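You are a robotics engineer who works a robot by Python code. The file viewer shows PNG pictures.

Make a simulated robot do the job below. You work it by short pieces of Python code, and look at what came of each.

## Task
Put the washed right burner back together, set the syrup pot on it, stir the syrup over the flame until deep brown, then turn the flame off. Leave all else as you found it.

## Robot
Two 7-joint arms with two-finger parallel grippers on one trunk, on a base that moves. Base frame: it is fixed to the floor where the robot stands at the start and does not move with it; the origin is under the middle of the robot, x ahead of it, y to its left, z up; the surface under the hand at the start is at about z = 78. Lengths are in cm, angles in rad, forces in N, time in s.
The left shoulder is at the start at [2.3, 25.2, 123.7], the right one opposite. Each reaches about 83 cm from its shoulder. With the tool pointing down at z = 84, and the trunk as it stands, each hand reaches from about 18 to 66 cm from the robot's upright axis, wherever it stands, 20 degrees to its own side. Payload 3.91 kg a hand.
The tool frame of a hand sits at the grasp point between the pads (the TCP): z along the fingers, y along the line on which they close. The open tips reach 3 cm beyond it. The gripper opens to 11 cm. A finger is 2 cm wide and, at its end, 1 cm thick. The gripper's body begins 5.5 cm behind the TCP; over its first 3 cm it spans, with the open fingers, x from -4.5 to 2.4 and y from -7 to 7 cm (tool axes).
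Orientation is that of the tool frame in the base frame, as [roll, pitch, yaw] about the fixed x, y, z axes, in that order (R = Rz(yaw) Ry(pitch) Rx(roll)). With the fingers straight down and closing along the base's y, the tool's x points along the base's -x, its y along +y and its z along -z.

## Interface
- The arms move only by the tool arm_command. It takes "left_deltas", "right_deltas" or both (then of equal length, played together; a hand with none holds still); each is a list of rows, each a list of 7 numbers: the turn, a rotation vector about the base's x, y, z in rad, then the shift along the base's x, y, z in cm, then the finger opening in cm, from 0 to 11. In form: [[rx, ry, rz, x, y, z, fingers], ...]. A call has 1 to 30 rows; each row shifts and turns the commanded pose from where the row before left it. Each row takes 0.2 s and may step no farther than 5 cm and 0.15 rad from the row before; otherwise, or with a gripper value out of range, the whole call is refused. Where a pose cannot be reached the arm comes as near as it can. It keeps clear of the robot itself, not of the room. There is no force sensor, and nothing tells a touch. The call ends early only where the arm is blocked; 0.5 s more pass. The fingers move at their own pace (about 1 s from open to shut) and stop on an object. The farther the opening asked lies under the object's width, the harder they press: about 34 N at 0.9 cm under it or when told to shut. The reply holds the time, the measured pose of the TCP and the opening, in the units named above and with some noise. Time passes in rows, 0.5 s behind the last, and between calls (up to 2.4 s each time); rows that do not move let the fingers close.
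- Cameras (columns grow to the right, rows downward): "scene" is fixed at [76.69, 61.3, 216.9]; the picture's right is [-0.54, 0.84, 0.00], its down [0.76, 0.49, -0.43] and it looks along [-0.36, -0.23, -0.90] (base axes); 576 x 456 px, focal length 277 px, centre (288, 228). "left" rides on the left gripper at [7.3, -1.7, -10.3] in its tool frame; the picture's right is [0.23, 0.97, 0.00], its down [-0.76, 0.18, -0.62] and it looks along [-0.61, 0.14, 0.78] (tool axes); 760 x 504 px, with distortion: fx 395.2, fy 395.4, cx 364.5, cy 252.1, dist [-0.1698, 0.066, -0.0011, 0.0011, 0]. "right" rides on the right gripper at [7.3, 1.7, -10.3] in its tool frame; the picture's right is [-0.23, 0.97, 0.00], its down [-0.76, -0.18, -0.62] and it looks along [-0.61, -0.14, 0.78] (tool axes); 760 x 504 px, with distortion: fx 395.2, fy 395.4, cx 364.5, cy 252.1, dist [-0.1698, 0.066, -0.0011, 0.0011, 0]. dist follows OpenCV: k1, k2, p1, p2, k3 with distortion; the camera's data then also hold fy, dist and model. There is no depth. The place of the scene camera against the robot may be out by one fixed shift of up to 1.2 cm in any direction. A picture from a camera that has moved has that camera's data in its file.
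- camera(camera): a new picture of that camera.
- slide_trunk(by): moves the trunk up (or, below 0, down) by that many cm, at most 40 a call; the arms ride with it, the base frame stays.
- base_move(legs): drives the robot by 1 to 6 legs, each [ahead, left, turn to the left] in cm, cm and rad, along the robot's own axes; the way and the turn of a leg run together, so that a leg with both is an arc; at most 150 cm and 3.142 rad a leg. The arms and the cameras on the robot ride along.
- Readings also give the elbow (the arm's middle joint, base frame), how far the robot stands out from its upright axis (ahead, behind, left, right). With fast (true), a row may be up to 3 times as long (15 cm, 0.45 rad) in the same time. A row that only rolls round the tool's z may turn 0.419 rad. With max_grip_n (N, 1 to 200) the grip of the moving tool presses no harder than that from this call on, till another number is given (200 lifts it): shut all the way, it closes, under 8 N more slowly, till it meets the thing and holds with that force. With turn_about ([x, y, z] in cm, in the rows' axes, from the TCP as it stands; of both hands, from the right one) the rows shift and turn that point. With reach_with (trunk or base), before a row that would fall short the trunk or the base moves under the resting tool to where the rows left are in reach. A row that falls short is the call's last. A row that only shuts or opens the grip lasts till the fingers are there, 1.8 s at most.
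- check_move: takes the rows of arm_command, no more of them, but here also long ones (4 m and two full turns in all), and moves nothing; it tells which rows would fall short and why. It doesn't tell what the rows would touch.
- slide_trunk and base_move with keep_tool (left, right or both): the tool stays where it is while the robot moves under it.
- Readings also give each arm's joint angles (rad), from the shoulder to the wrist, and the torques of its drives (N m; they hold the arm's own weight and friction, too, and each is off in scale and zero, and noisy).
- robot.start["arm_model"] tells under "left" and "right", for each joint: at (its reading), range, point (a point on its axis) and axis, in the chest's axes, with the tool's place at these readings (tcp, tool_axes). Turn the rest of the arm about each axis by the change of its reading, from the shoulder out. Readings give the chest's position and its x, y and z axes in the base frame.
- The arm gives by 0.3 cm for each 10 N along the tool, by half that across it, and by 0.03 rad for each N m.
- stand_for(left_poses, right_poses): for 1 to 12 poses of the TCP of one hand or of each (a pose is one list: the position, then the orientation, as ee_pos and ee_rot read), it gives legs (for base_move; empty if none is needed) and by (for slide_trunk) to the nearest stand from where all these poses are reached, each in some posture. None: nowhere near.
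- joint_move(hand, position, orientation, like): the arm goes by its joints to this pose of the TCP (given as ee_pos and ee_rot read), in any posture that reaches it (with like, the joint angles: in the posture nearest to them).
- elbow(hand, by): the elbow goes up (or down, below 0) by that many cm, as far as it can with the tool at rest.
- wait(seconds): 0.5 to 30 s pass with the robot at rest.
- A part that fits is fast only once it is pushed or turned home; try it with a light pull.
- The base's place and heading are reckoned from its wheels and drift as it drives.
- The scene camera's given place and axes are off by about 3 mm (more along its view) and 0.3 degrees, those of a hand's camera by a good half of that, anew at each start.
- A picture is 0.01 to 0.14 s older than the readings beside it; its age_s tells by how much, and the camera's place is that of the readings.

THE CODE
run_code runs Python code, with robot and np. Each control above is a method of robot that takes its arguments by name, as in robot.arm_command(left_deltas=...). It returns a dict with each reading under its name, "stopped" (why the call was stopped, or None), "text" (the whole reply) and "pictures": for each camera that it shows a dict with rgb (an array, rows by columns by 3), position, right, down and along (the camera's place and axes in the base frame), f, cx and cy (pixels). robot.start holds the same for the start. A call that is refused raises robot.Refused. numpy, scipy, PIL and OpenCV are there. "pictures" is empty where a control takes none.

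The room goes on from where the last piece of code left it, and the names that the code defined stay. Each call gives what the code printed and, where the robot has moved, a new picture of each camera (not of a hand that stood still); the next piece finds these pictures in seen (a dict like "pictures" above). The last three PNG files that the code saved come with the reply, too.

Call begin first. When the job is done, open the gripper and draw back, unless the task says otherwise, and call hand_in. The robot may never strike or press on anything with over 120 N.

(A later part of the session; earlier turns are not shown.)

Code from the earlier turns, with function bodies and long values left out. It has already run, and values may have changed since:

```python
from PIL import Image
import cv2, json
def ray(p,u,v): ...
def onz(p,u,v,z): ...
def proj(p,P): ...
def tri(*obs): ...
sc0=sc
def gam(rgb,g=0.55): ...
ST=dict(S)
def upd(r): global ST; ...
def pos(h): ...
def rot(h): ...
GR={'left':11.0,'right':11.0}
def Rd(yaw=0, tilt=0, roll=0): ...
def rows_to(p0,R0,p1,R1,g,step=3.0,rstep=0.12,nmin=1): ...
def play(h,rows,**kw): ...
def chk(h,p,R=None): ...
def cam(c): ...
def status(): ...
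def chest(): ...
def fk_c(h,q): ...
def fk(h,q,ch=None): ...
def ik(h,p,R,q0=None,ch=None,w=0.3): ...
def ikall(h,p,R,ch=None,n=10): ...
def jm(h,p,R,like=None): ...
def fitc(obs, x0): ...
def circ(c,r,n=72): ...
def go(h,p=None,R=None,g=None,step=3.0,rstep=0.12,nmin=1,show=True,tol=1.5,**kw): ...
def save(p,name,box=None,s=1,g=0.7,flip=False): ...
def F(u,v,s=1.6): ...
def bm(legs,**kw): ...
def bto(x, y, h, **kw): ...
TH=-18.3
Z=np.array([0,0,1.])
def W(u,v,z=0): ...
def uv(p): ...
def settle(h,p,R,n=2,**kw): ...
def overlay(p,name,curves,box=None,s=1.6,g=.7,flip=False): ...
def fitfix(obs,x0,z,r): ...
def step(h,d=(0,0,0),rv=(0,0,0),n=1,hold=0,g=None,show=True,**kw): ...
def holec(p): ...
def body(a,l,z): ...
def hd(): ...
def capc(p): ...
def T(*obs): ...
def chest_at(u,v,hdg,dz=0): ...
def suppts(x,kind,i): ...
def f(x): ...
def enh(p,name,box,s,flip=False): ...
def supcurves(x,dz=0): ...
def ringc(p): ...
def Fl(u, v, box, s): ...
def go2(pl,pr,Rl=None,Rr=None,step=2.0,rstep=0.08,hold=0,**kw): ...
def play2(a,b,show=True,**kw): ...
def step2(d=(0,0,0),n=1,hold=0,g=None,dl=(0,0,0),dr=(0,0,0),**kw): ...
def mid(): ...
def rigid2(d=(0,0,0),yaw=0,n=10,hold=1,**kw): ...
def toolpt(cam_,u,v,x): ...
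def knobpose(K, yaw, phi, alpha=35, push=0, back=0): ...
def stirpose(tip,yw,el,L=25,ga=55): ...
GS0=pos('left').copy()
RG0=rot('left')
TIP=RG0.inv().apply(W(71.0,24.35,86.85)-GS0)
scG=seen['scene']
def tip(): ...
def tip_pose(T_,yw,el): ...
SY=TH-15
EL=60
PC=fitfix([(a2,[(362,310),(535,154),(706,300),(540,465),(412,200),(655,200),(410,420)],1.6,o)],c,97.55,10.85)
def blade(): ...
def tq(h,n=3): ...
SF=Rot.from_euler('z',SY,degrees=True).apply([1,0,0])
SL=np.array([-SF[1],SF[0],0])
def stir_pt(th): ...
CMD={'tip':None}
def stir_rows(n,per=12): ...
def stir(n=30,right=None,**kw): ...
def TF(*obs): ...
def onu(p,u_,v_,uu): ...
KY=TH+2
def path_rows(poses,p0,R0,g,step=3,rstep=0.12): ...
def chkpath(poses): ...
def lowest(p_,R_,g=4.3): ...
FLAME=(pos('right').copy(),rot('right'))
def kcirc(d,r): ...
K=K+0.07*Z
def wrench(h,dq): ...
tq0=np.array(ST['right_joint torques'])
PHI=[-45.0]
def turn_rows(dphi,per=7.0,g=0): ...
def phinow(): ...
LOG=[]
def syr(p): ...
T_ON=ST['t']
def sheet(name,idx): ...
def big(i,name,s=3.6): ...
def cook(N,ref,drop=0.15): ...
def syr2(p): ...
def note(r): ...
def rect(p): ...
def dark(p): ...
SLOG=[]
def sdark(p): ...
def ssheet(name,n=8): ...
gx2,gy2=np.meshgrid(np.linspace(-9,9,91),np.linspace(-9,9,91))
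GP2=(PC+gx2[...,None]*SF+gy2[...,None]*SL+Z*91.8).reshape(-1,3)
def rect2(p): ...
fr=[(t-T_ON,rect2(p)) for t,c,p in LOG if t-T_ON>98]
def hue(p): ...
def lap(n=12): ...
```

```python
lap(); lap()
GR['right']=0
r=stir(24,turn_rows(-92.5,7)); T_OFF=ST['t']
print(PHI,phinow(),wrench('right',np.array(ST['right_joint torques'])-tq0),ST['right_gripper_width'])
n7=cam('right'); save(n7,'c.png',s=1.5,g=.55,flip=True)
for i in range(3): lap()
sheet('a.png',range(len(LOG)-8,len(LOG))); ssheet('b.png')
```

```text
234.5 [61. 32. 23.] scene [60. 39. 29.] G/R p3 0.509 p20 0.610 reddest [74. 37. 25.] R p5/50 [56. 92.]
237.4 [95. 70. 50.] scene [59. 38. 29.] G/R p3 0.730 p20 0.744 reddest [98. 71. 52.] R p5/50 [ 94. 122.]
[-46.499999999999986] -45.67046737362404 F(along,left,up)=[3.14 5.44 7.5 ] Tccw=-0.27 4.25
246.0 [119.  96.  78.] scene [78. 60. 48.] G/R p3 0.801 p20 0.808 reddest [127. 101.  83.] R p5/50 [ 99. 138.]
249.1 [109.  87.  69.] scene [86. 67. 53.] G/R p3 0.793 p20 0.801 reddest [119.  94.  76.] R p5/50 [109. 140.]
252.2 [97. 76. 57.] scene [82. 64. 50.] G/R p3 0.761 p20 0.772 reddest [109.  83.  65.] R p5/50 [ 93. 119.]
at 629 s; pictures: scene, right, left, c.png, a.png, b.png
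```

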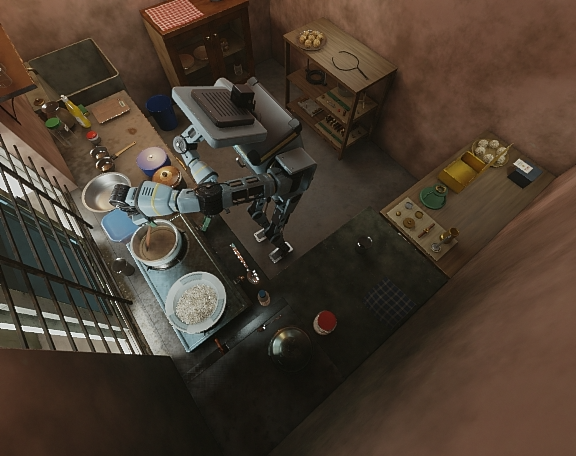

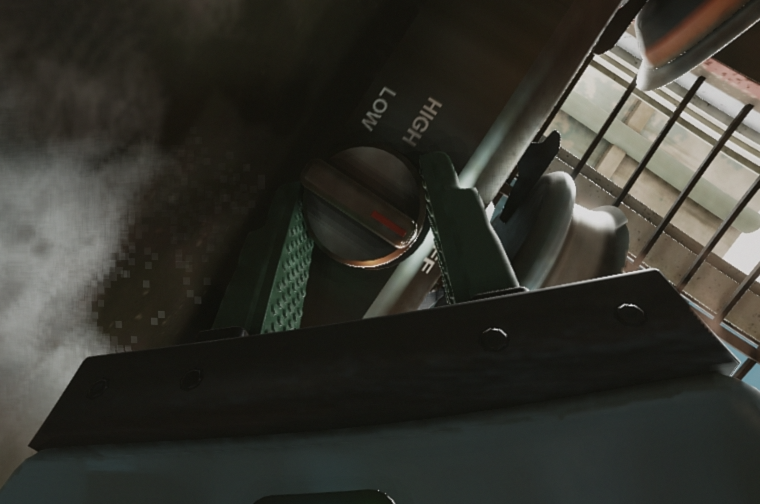

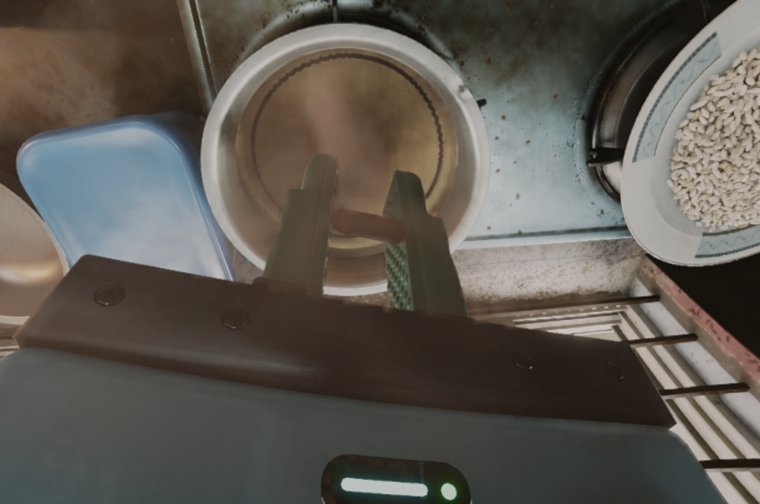

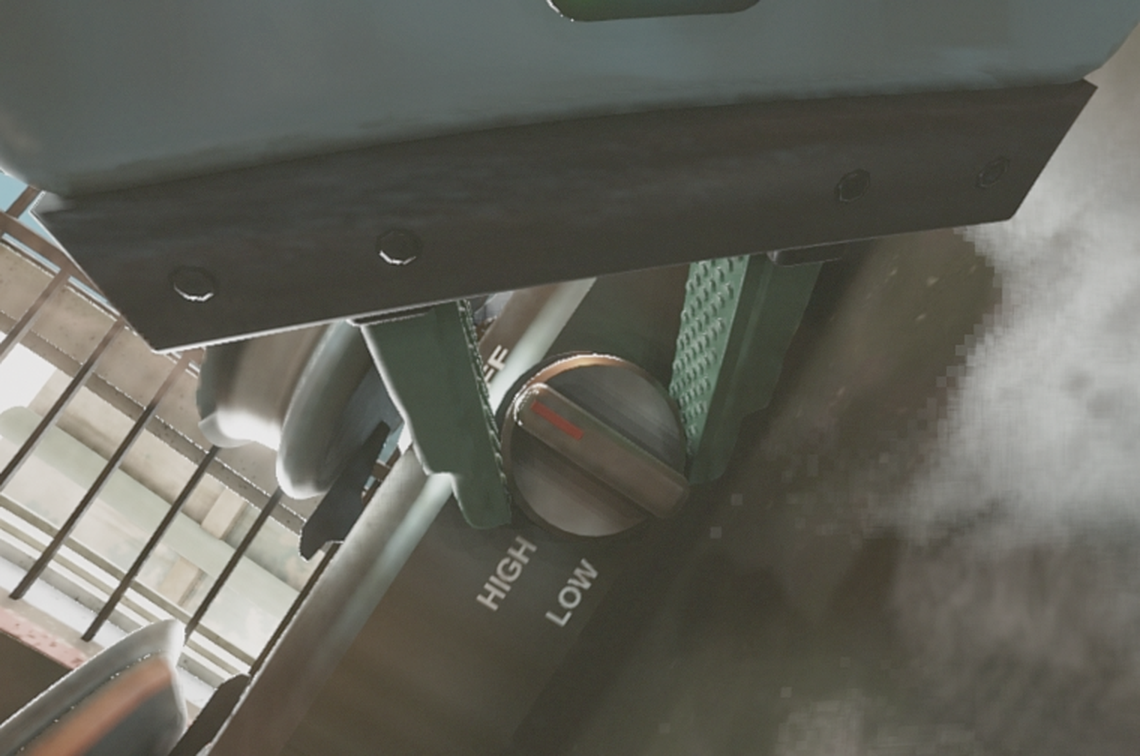

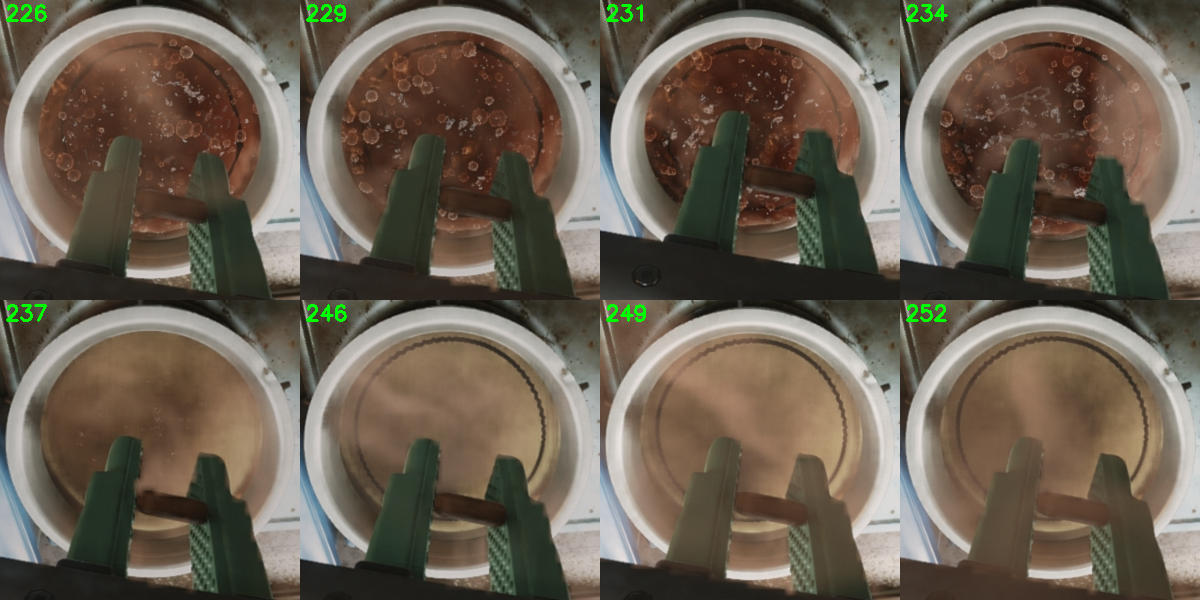

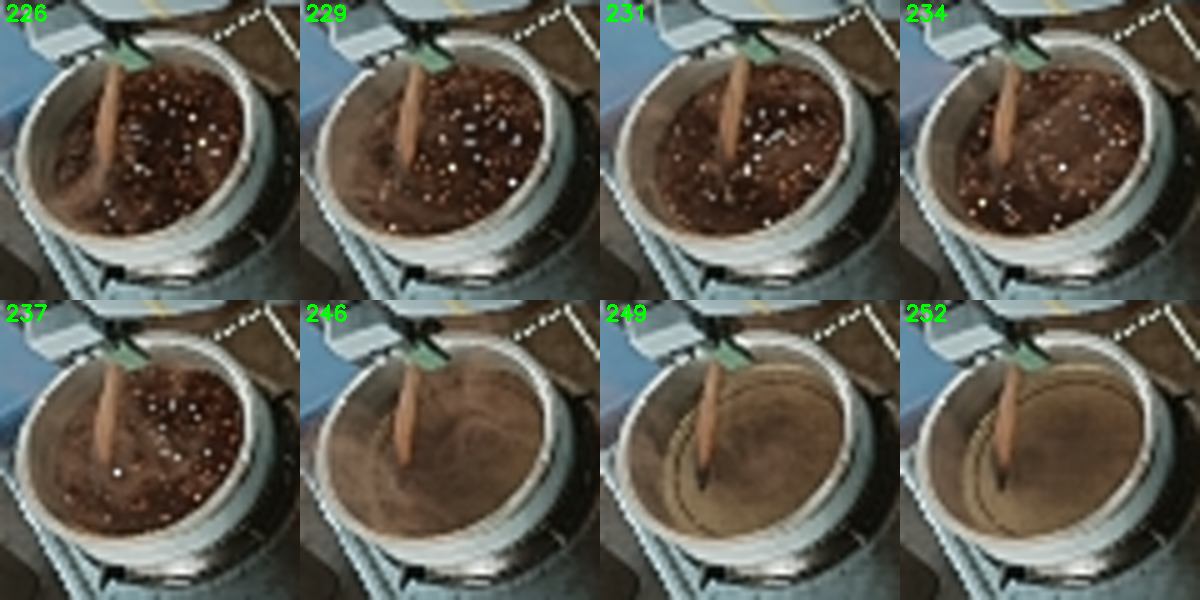

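```python
lap(); lap()
go('left',*tip_pose(PC+1.0*SF+Z*91.7,SY,EL),step=2)
go('left',*tip_pose(PC+1.0*SF+Z*96,SY,EL),step=1.5); CMD['tip']=None
def look(w=3):
    upd(robot.wait(seconds=w)); p=cam('left'); s_=cam('scene'); LOG.append((ST['t'],None,p)); SLOG.append((ST['t'],s_)); print('%.1f'%(ST['t']-T_ON),dark(p),'scene',sdark(s_),*hue(p))
for w in(0.5,2,3,4,5,5): look(w)
sheet('a.png',range(len(LOG)-8,len(LOG))); ssheet('b.png')
```

```text
255.1 [95. 77. 62.] scene [91. 71. 57.] G/R p3 0.806 p20 0.814 reddest [103.  83.  65.] R p5/50 [ 89. 133.]
258.2 [90. 71. 55.] scene [94. 75. 63.] G/R p3 0.778 p20 0.790 reddest [108.  84.  65.] R p5/50 [ 87. 123.]
left at [ 58.55  -9.72 113.93] err [-0.06 -0.07  0.09] rot err 0.003 w 2.02 t 636.4 q [ 2.17  0.15 -1.86  1.16  2.04 -1.57  0.69]
left at [ 58.61  -9.58 118.05] err [-0.    0.07 -0.09] rot err 0.005 w 2.02 t 637.5 q [ 2.22  0.14 -1.82  1.11  2.06 -1.65  0.67]
261.2 [95. 62. 45.] scene [81. 56. 44.] G/R p3 0.645 p20 0.663 reddest [69. 44. 33.] R p5/50 [ 73. 105.]
263.2 [82. 54. 39.] scene [79. 54. 42.] G/R p3 0.650 p20 0.668 reddest [88. 57. 41.] R p5/50 [80. 99.]
266.2 [82. 53. 39.] scene [79. 54. 42.] G/R p3 0.646 p20 0.664 reddest [87. 56. 40.] R p5/50 [80. 99.]
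270.2 [82. 53. 39.] scene [79. 54. 42.] G/R p3 0.640 p20 0.663 reddest [87. 55. 40.] R p5/50 [79. 99.]
275.2 [82. 54. 40.] scene [79. 54. 42.] G/R p3 0.649 p20 0.673 reddest [88. 57. 41.] R p5/50 [80. 99.]
280.2 [81. 53. 38.] scene [79. 53. 42.] G/R p3 0.644 p20 0.665 reddest [85. 54. 39.] R p5/50 [79. 96.]
at 657 s; pictures: scene, left, a.png, b.png
```

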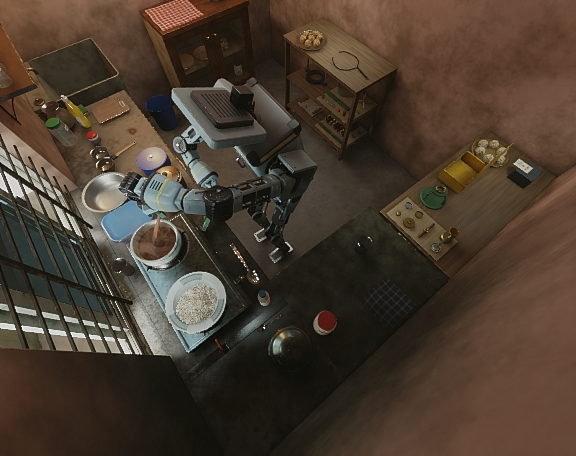

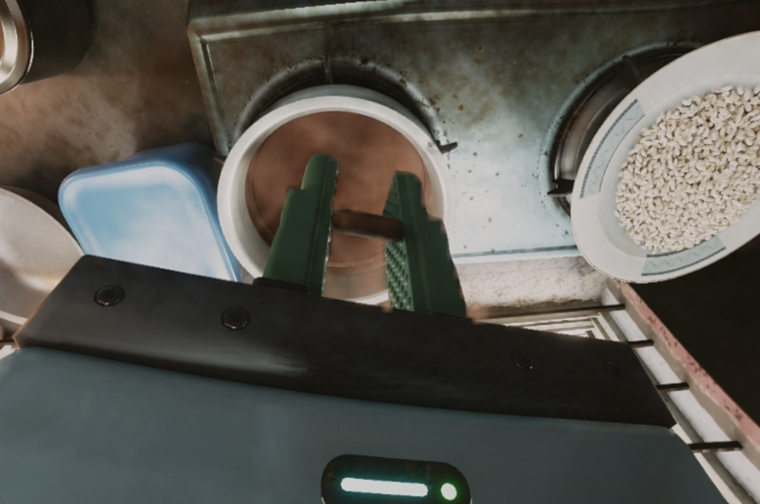

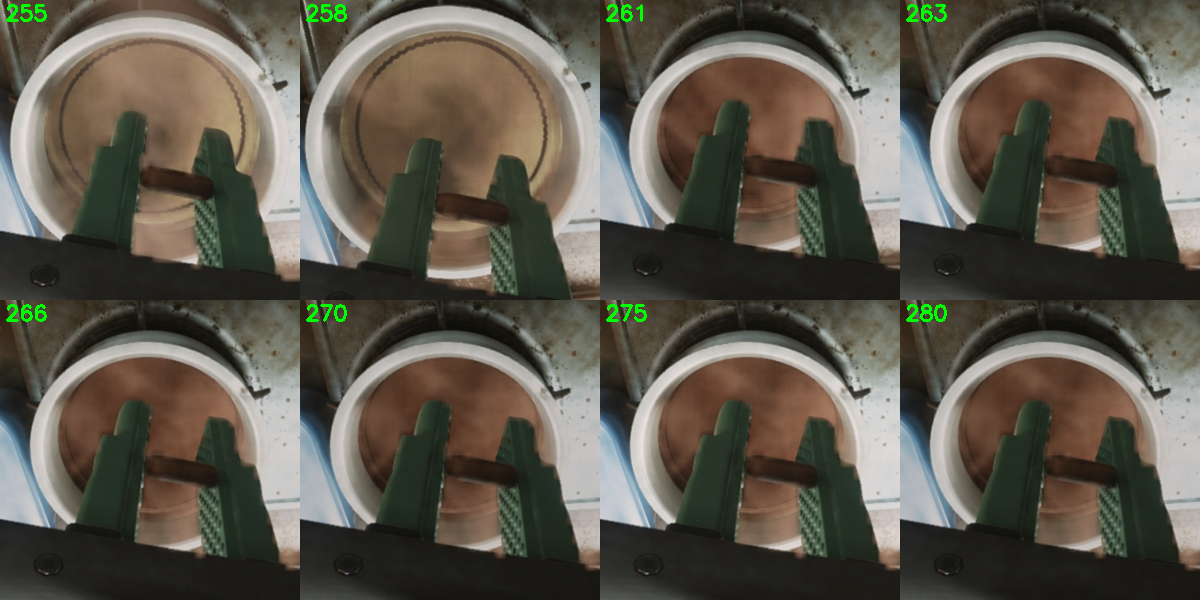

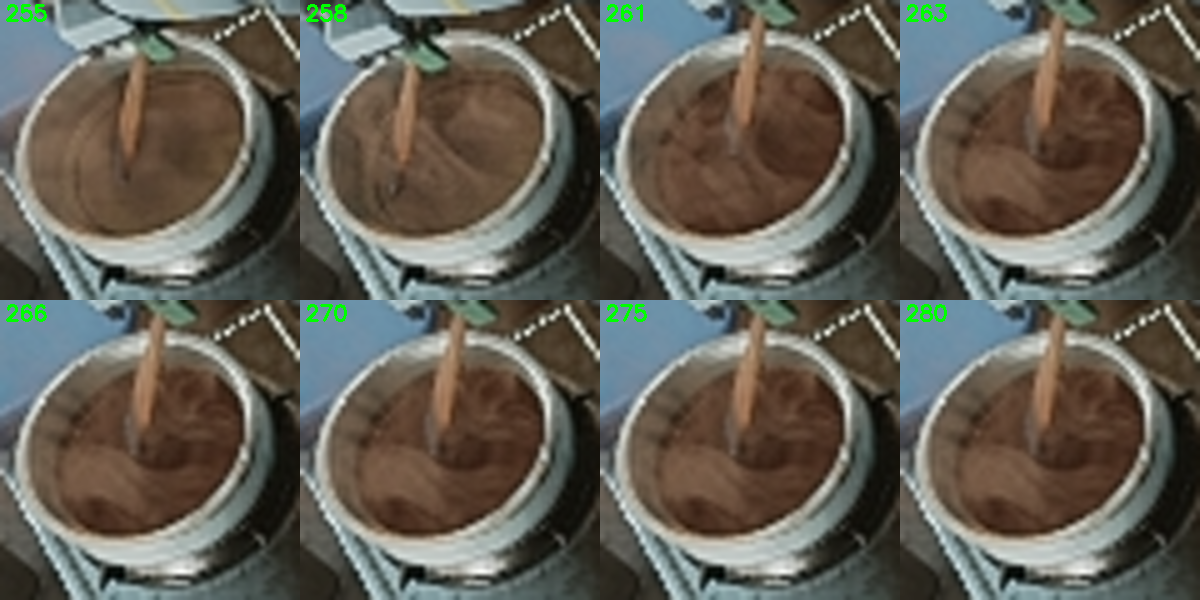

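```python
play('right',turn_rows(1.0)); 
step('right',g=5.7,hold=2)
go('right',*knobpose(K,KY,-45,back=4),step=1.5)
go('right',*knobpose(K,KY,-5,back=6),step=2,rstep=0.1)
go('right',*FLAME,step=2)
f2=cam('right'); save(f2,'a.png',s=1.6,g=.7,flip=True)
go('right',W(44,-4,102),Rd(TH,18))
go('right',W(52,-16,111),Rd(TH+25,5),g=11)
go('right',W(60,-11,110),Rd(TH+55,14))
f3=cam('right'); save(f3,'b.png',s=1.6,g=1,flip=True)
```

```text
right [45.52 -9.82 83.31] w 5.77 tq [12.16 -1.9   6.06  4.54 -0.78 -0.34  0.01] t 658.4
right at [ 41.9  -10.68  84.81] err [-0.04 -0.05  0.  ] rot err 0.008 w 5.77 t 660.0 q [ 1.12  0.51 -1.92  2.01 -0.52 -1.18  2.58]
right at [40.94 -8.19 86.98] err [-0.01 -0.01  0.02] rot err 0.012 w 5.77 t 661.8 q [ 1.24  0.23 -1.96  2.02 -0.09 -1.72  1.98]
right at [41.15 -9.44 91.  ] err [-0.13 -0.09  0.01] rot err 0.004 w 5.77 t 662.8 q [ 1.31  0.25 -1.75  2.1   0.32 -1.79  1.82]
right at [ 40.46 -17.56 101.98] err [-0.06  0.05 -0.02] rot err 0.005 w 5.77 t 664.2 q [ 1.54  0.52 -1.4   2.22  1.08 -1.76  1.6 ]
right at [ 44.55 -31.56 110.97] err [ 0.2  -0.04 -0.03] rot err 0.004 w 10.99 t 665.9 q [ 1.71  0.77 -1.23  1.86  1.52 -1.78  0.63]
right at [ 53.35 -29.31 109.96] err [-0.16 -0.03 -0.04] rot err 0.010 w 10.99 t 667.3 q [ 1.68  0.6  -1.22  1.58  1.45 -1.6  -0.01]
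at 667 s; pictures: scene, right, a.png, b.png
```

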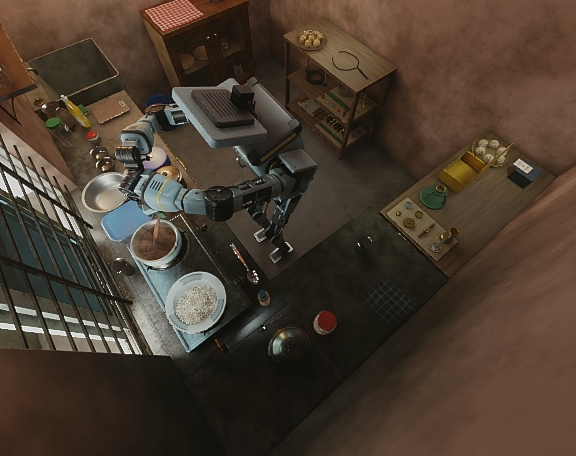

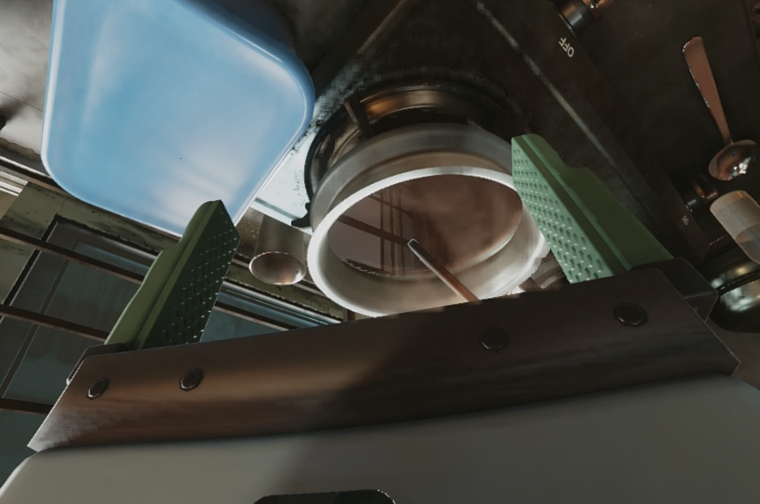

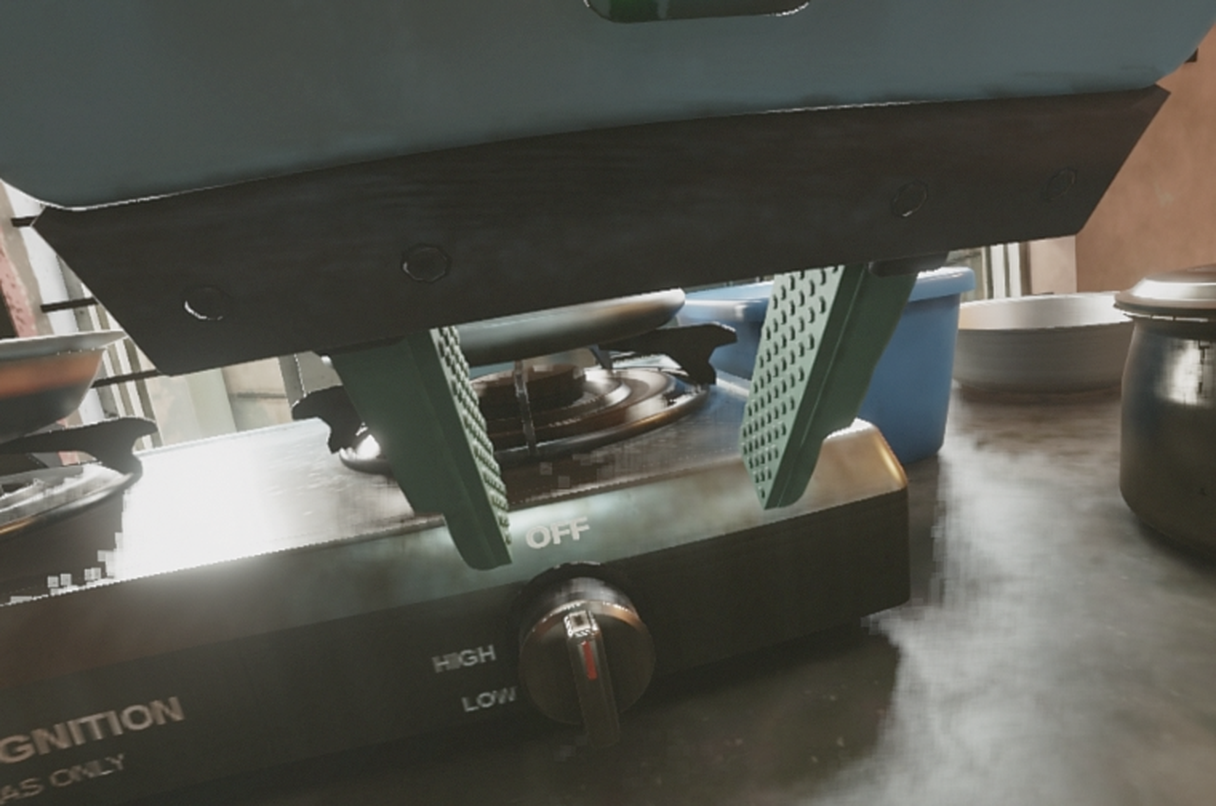

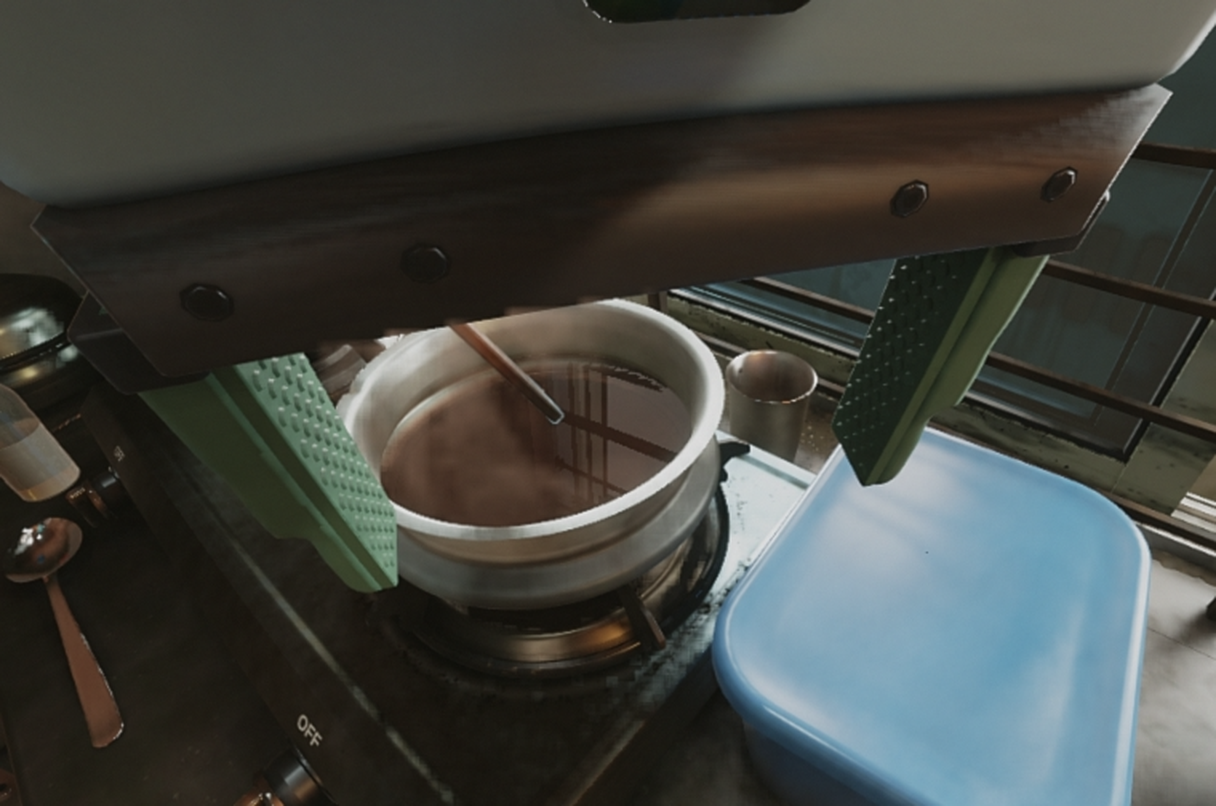

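```python
for w in(30,30,30,30): look(w)
sheet('a.png',range(len(LOG)-4,len(LOG))); ssheet('b.png',4)
f4=cam('right'); save(f4,'c.png',(290,110,570,330),4,1,True)
```

```text
320.5 [102.  69.  52.] scene [67. 44. 34.] G/R p3 0.680 p20 0.699 reddest [101.  68.  52.] R p5/50 [ 82. 104.]
350.5 [98. 65. 48.] scene [67. 44. 34.] G/R p3 0.655 p20 0.669 reddest [94. 61. 45.] R p5/50 [ 79. 101.]
380.5 [93. 63. 48.] scene [71. 48. 37.] G/R p3 0.662 p20 0.683 reddest [79. 52. 38.] R p5/50 [ 78. 109.]
410.5 [91. 62. 46.] scene [72. 48. 37.] G/R p3 0.665 p20 0.686 reddest [80. 53. 39.] R p5/50 [ 78. 106.]
at 787 s; pictures: scene, a.png, b.png, c.png
```

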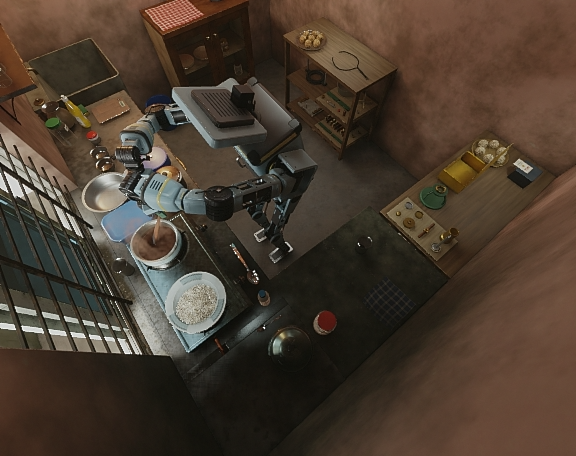

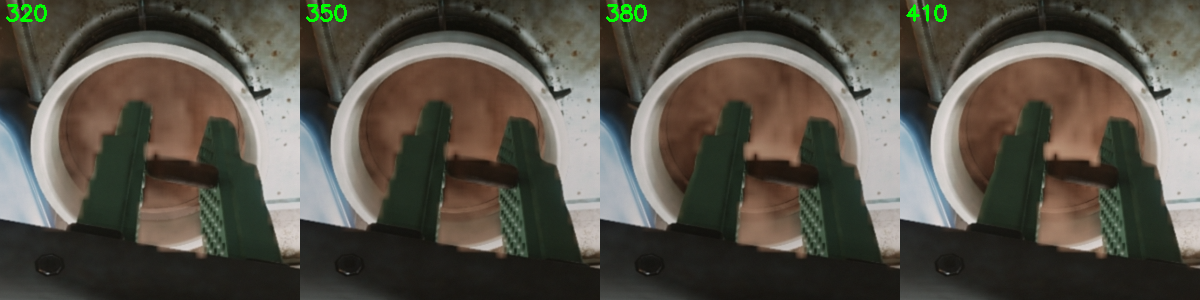

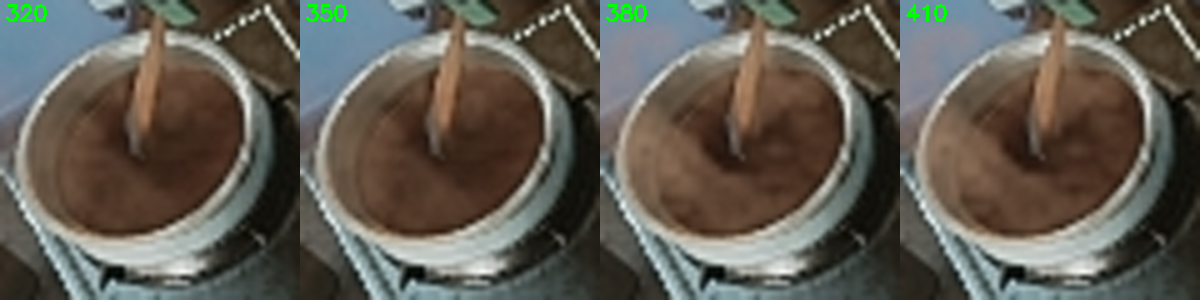

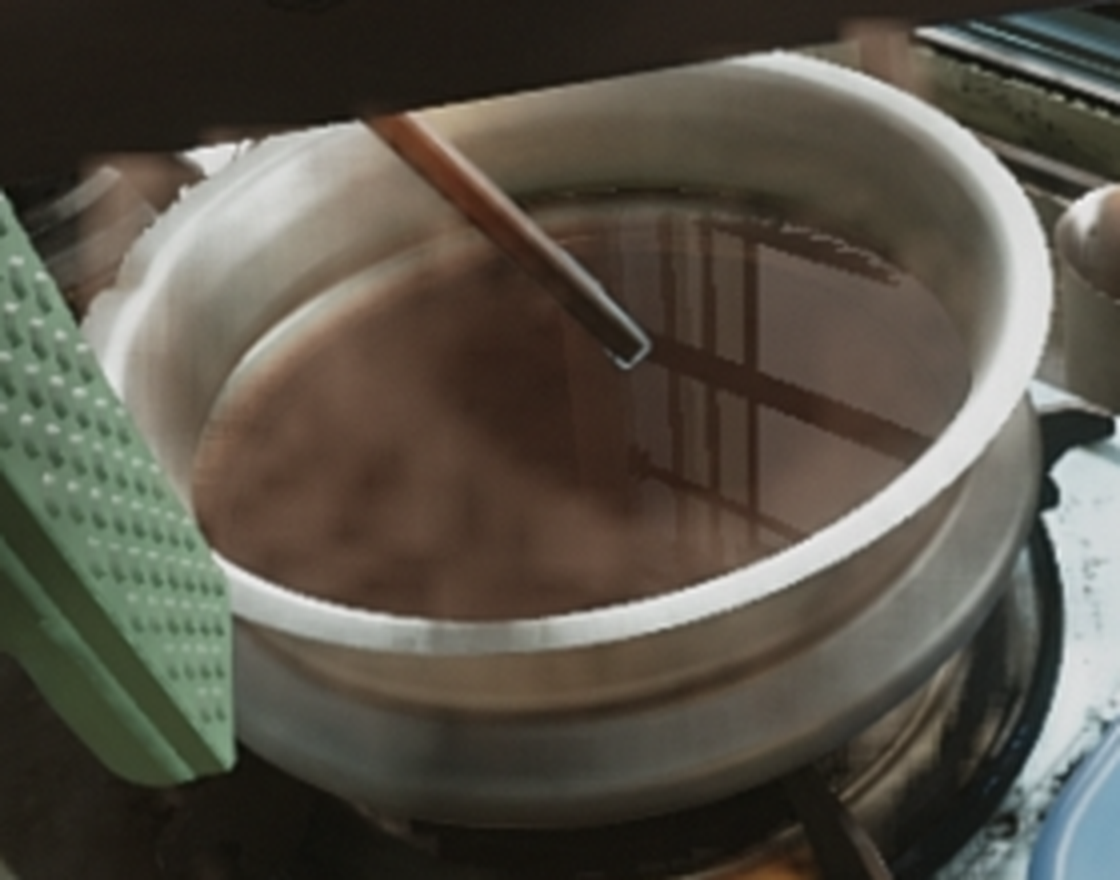

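```python
print(ST.keys())
print(pos('left'), uv(pos('left')), tip(), uv(tip()), GS0, RG0, TIP)
for c in ('scene','left','right'):
    p=cam(c); save(p,c+'_now.png')
```

```text
dict_keys(['stopped', 'text', 't', 'left_ee_pos', 'left_ee_rot', 'left_gripper_width', 'left_joint angles', 'left_joint torques', 'left_elbow', 'right_ee_pos', 'right_ee_rot', 'right_gripper_width', 'right_joint angles', 'right_joint torques', 'right_elbow', 'trunk travel left (down, up)', 'robot x, y, heading', 'stands out', 'chest position', 'chest axes', 'pictures', 'arm_model', "right joints allow a turn about the tool's z of", "left joints allow a turn about the tool's z of", 'taken', 'left hand out of reach, approached as far as the arm can'])
[ 58.51  -9.72 118.01] [ 58.6    9.14 118.01] [ 68.51 -16.19  95.92] [70.12  6.14 95.92] [51.14  8.42 87.39] Rotation.from_matrix(array([[-0.54,  0.31,  0.79],
                            [ 0.18,  0.95, -0.25],
                            [-0.83,  0.  , -0.56]])) [-13.7    0.11  21.03]
at 787 s; pictures: scene_now.png, left_now.png, right_now.png
```

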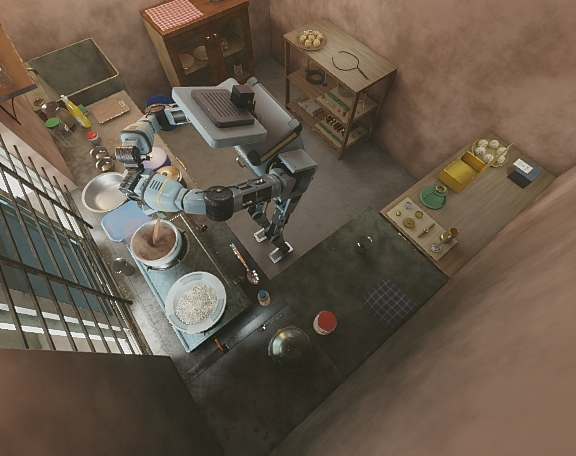

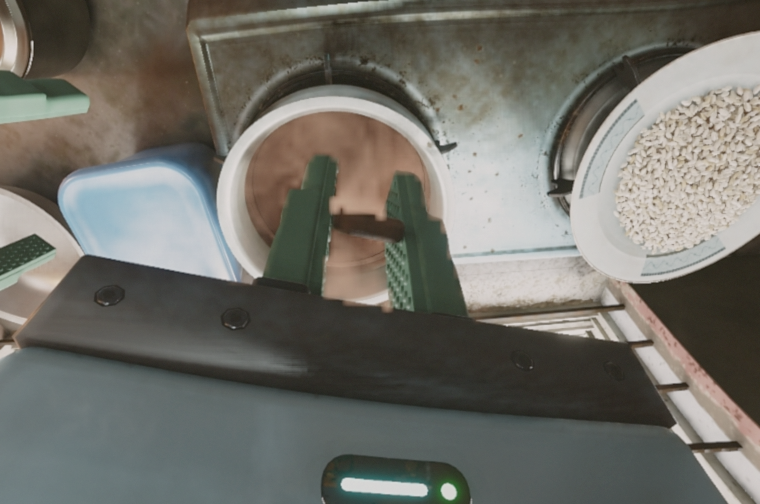

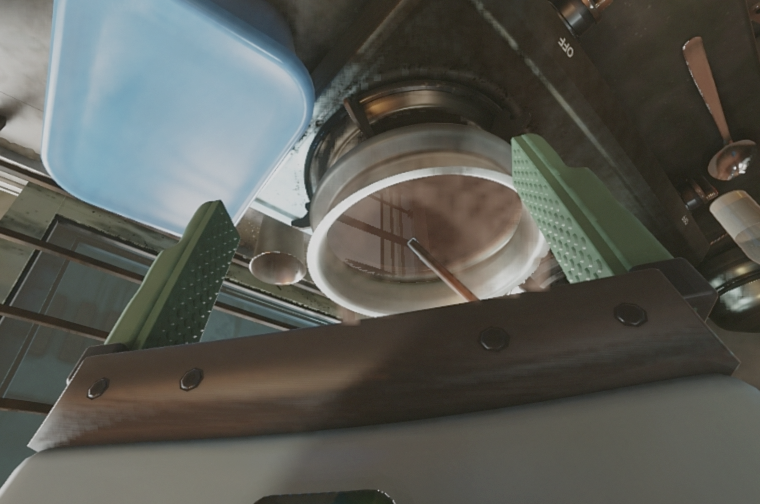

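```python
T0=tip(); print(uv(T0))
p,R=tip_pose(T0+np.array([0,0,6.0]),SY,EL); go('left',p,R,step=2.0)
print(uv(tip()))
for c in ('scene','left','right'):
    p=cam(c); globals()['p_'+c]=p
save(p_scene,'s.png',(100,180,240,320),5,1.0)
save(p_left,'l.png',None,1,1.0)
save(p_right,'r.png',(270,100,600,340),2.5,1.0)
```

```text
[70.12  6.14 95.92]
left at [ 58.71  -9.78 123.92] err [ 0.14  0.01 -0.14] rot err 0.003 w 2.02 t 788.5 q [ 2.26  0.08 -1.78  0.96  2.09 -1.77  0.6 ]
[ 70.22   6.16 101.77]
at 788 s; pictures: scene, left, s.png, l.png, r.png
```

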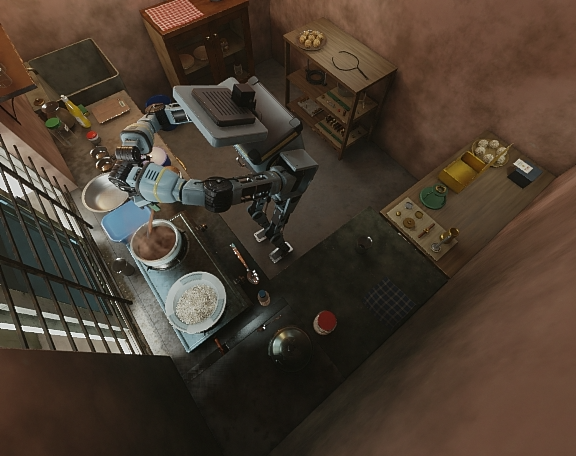

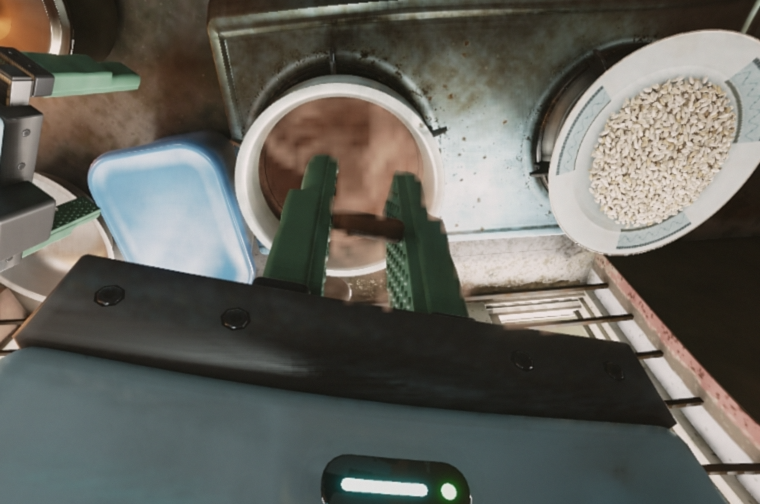

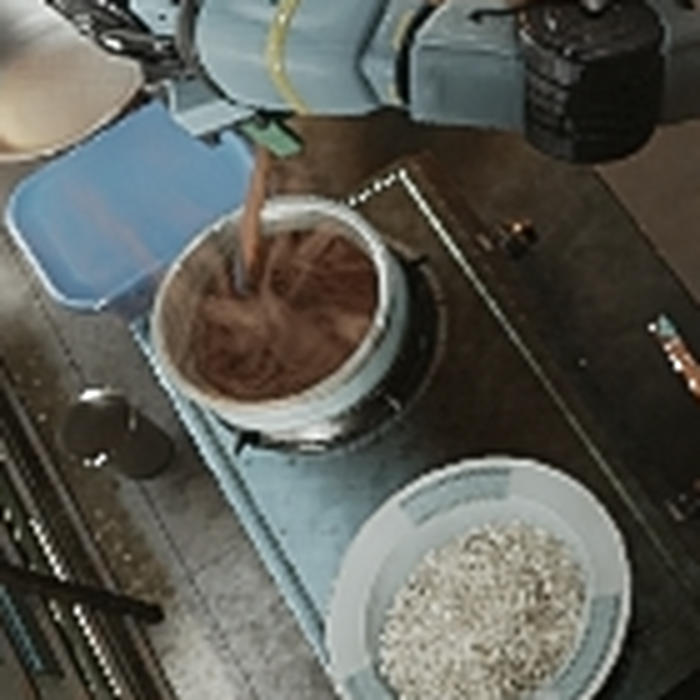

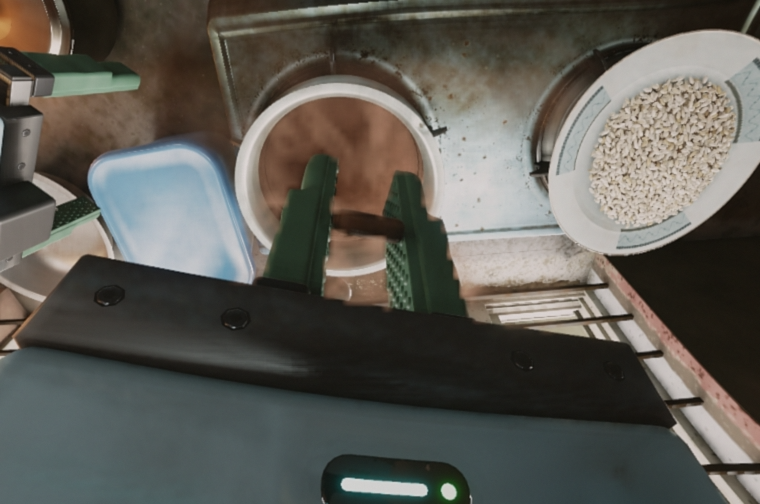

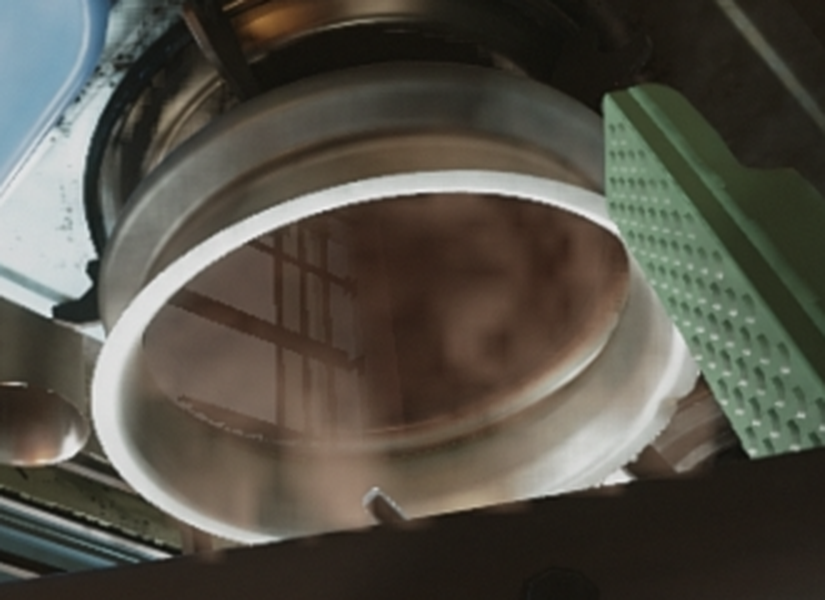

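```python
go('right',W(52,-16,112),Rd(TH+25,5))
go('right',W(44,-19,113),Rd(TH+5,0))
p,R=tip_pose(W(70,8,104.5),TH-13,45); go('left',p,R,step=2.0,rstep=0.08)
p,R=tip_pose(W(70,12,105),TH-10,30); go('left',p,R,step=2.0,rstep=0.08)
print(uv(tip()),uv(pos('left')), ST['robot x, y, heading'], ST['trunk travel left (down, up)'])
```

```text
right at [ 44.39 -31.52 112.17] err [ 0.04 -0.    0.17] rot err 0.004 w 10.99 t 790.1 q [ 1.73  0.76 -1.23  1.87  1.54 -1.79  0.65]
right at [ 35.78 -31.65 112.97] err [-0.03  0.2  -0.03] rot err 0.005 w 10.99 t 791.4 q [ 1.79  0.94 -1.26  2.12  1.72 -1.83  1.12]
left at [ 54.11  -5.76 122.75] err [-0.16 -0.19 -0.08] rot err 0.007 w 2.02 t 792.7 q [ 2.39  0.38 -1.79  1.61  1.96 -1.47  0.95]
left at [ 51.46  -0.4  118.35] err [0.04 0.18 0.08] rot err 0.009 w 2.02 t 794.1 q [ 2.45  0.6  -1.88  2.09  1.64 -1.25  1.29]
[ 69.87  12.07 104.94] [ 48.98  15.78 118.35] [6.89, 2.76, -0.315] [-48.6, 2.9]
at 794 s; pictures: scene, right, left
```

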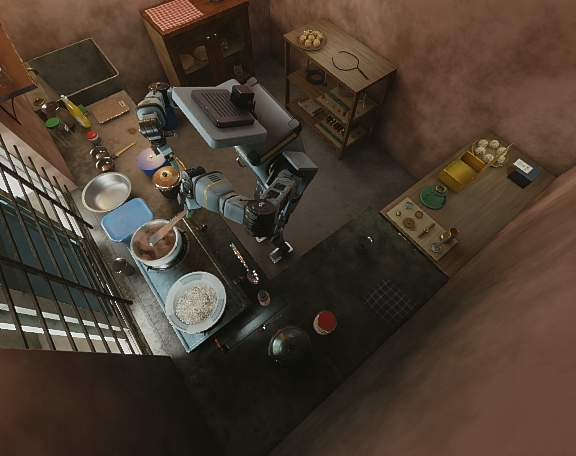

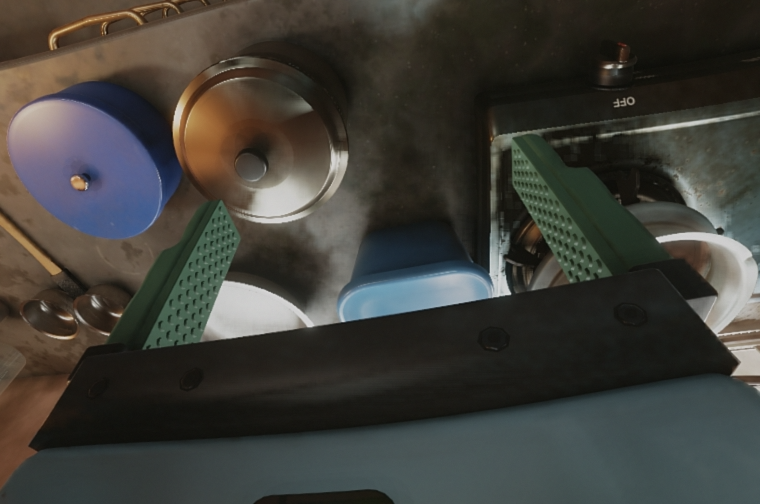

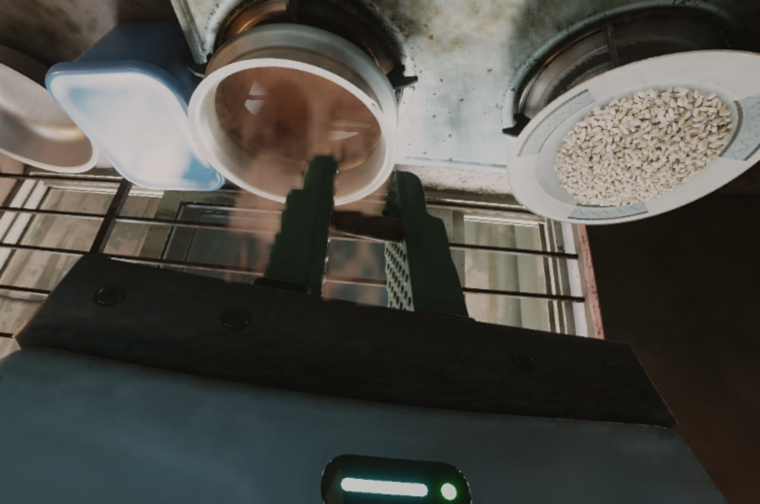

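```python
b=W(-5,6); 
r=bto(b[0],b[1],np.degrees(ST['robot x, y, heading'][2]),keep_tool='left')
print(ST['robot x, y, heading'], uv(np.r_[ST['robot x, y, heading'][:2],0]), uv(pos('left')), uv(tip()), ST['left_joint angles'], ST['chest position'])
# check reach of the way
q=np.array(ST['left_joint angles'])
for P_,R_ in [(W(44,22.8,108),Rd(TH+0.6,55)),(W(45,22.8,98),Rd(TH+0.6,55)),(W(45.9,22.8,91),Rd(TH+0.6,55)),(GS0,RG0)]:
    q,e,m=ik('left',P_,R_,q); print(np.round(q,2),round(e,2),round(m,2))
print(np.degrees((RG0*Rd(TH+0.6,55).inv()).as_rotvec()), uv(GS0))
```

```text
base [-2.29, 7.54, -0.32] L [ 51.43  -0.23 118.49] R [ 25.84 -27.01 112.93] t 797.1
[-2.29, 7.54, -0.32] [-4.54  6.44  0.  ] [ 48.9   15.93 118.49] [ 69.9   12.23 105.25] [2.33, 0.464, -1.899, 1.677, 1.655, -1.201, 1.025] [-2.24, 7.13, 123.9]
[ 1.61  0.79 -1.51  2.27  0.45 -1.51  1.5 ] 0.0 0.24
[ 0.93  0.67 -1.04  2.14  0.07 -1.43  1.16] 0.0 0.38
[ 0.63  0.52 -0.82  1.98 -0.12 -1.24  0.97] 0.0 0.53
[ 0.5   0.46 -0.7   1.91 -0.19 -1.1   0.89] 0.0 0.61
[-0.04 -0.71 -0.18] [45.91 24.05 87.39]
at 797 s; pictures: scene, right
```

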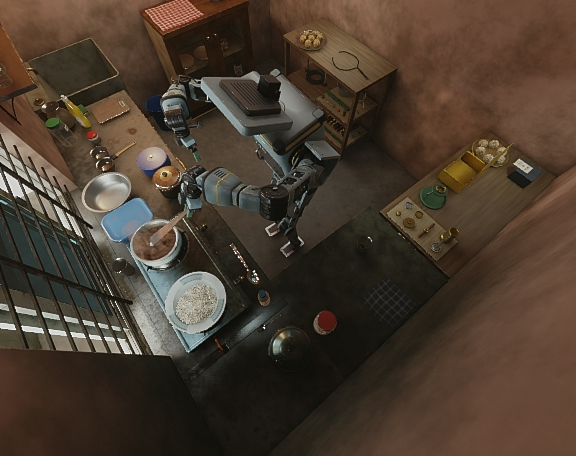

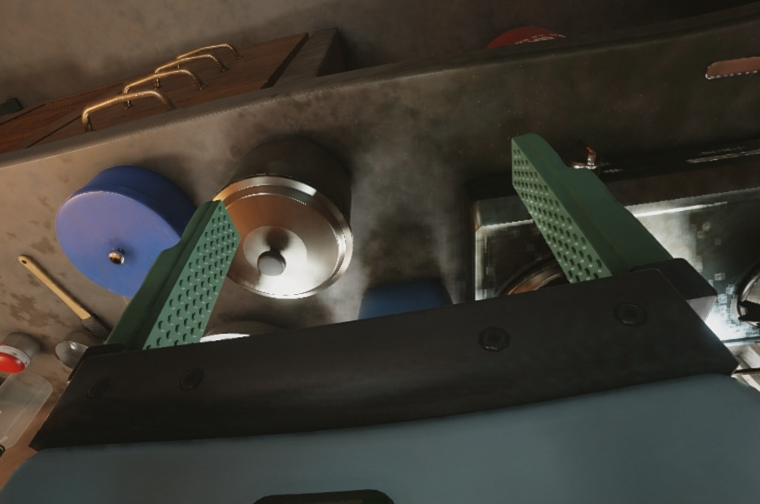

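```python
go('left',W(46,20,112),Rd(TH-3,42),step=2.0,rstep=0.08); print(uv(tip()))
go('left',W(45,22.8,106),Rd(TH+0.6,55),step=2.0,rstep=0.08); print(uv(tip()))
s=cam('scene'); 
def side(ps,name,box,s=4,g=0.7):
    ims=[Image.fromarray(gam(p['rgb'],g)).crop(box) for p in ps]
    w,h=ims[0].size
    o=Image.new('RGB',(w*len(ims),h))
    for i,im in enumerate(ims): o.paste(im,(i*w,0))
    o.resize((int(o.width*s),int(o.height*s)),Image.LANCZOS).save(name)
side([sc0,scG,s],'cmp.png',(120,200,260,350),3.5)
```

```text
left at [ 49.76   4.6  111.84] err [-0.19  0.06 -0.16] rot err 0.010 w 2.02 t 798.6 q [ 2.28  0.61 -2.06  2.08  1.05 -1.12  1.59]
[ 69.96  18.77 105.16]
left at [ 50.17   7.37 105.88] err [ 0.29 -0.15 -0.12] rot err 0.007 w 2.02 t 800.5 q [ 2.14  0.66 -2.17  2.22  0.5  -1.26  1.93]
[ 70.4   23.06 105.19]
at 801 s; pictures: scene, left, cmp.png
```

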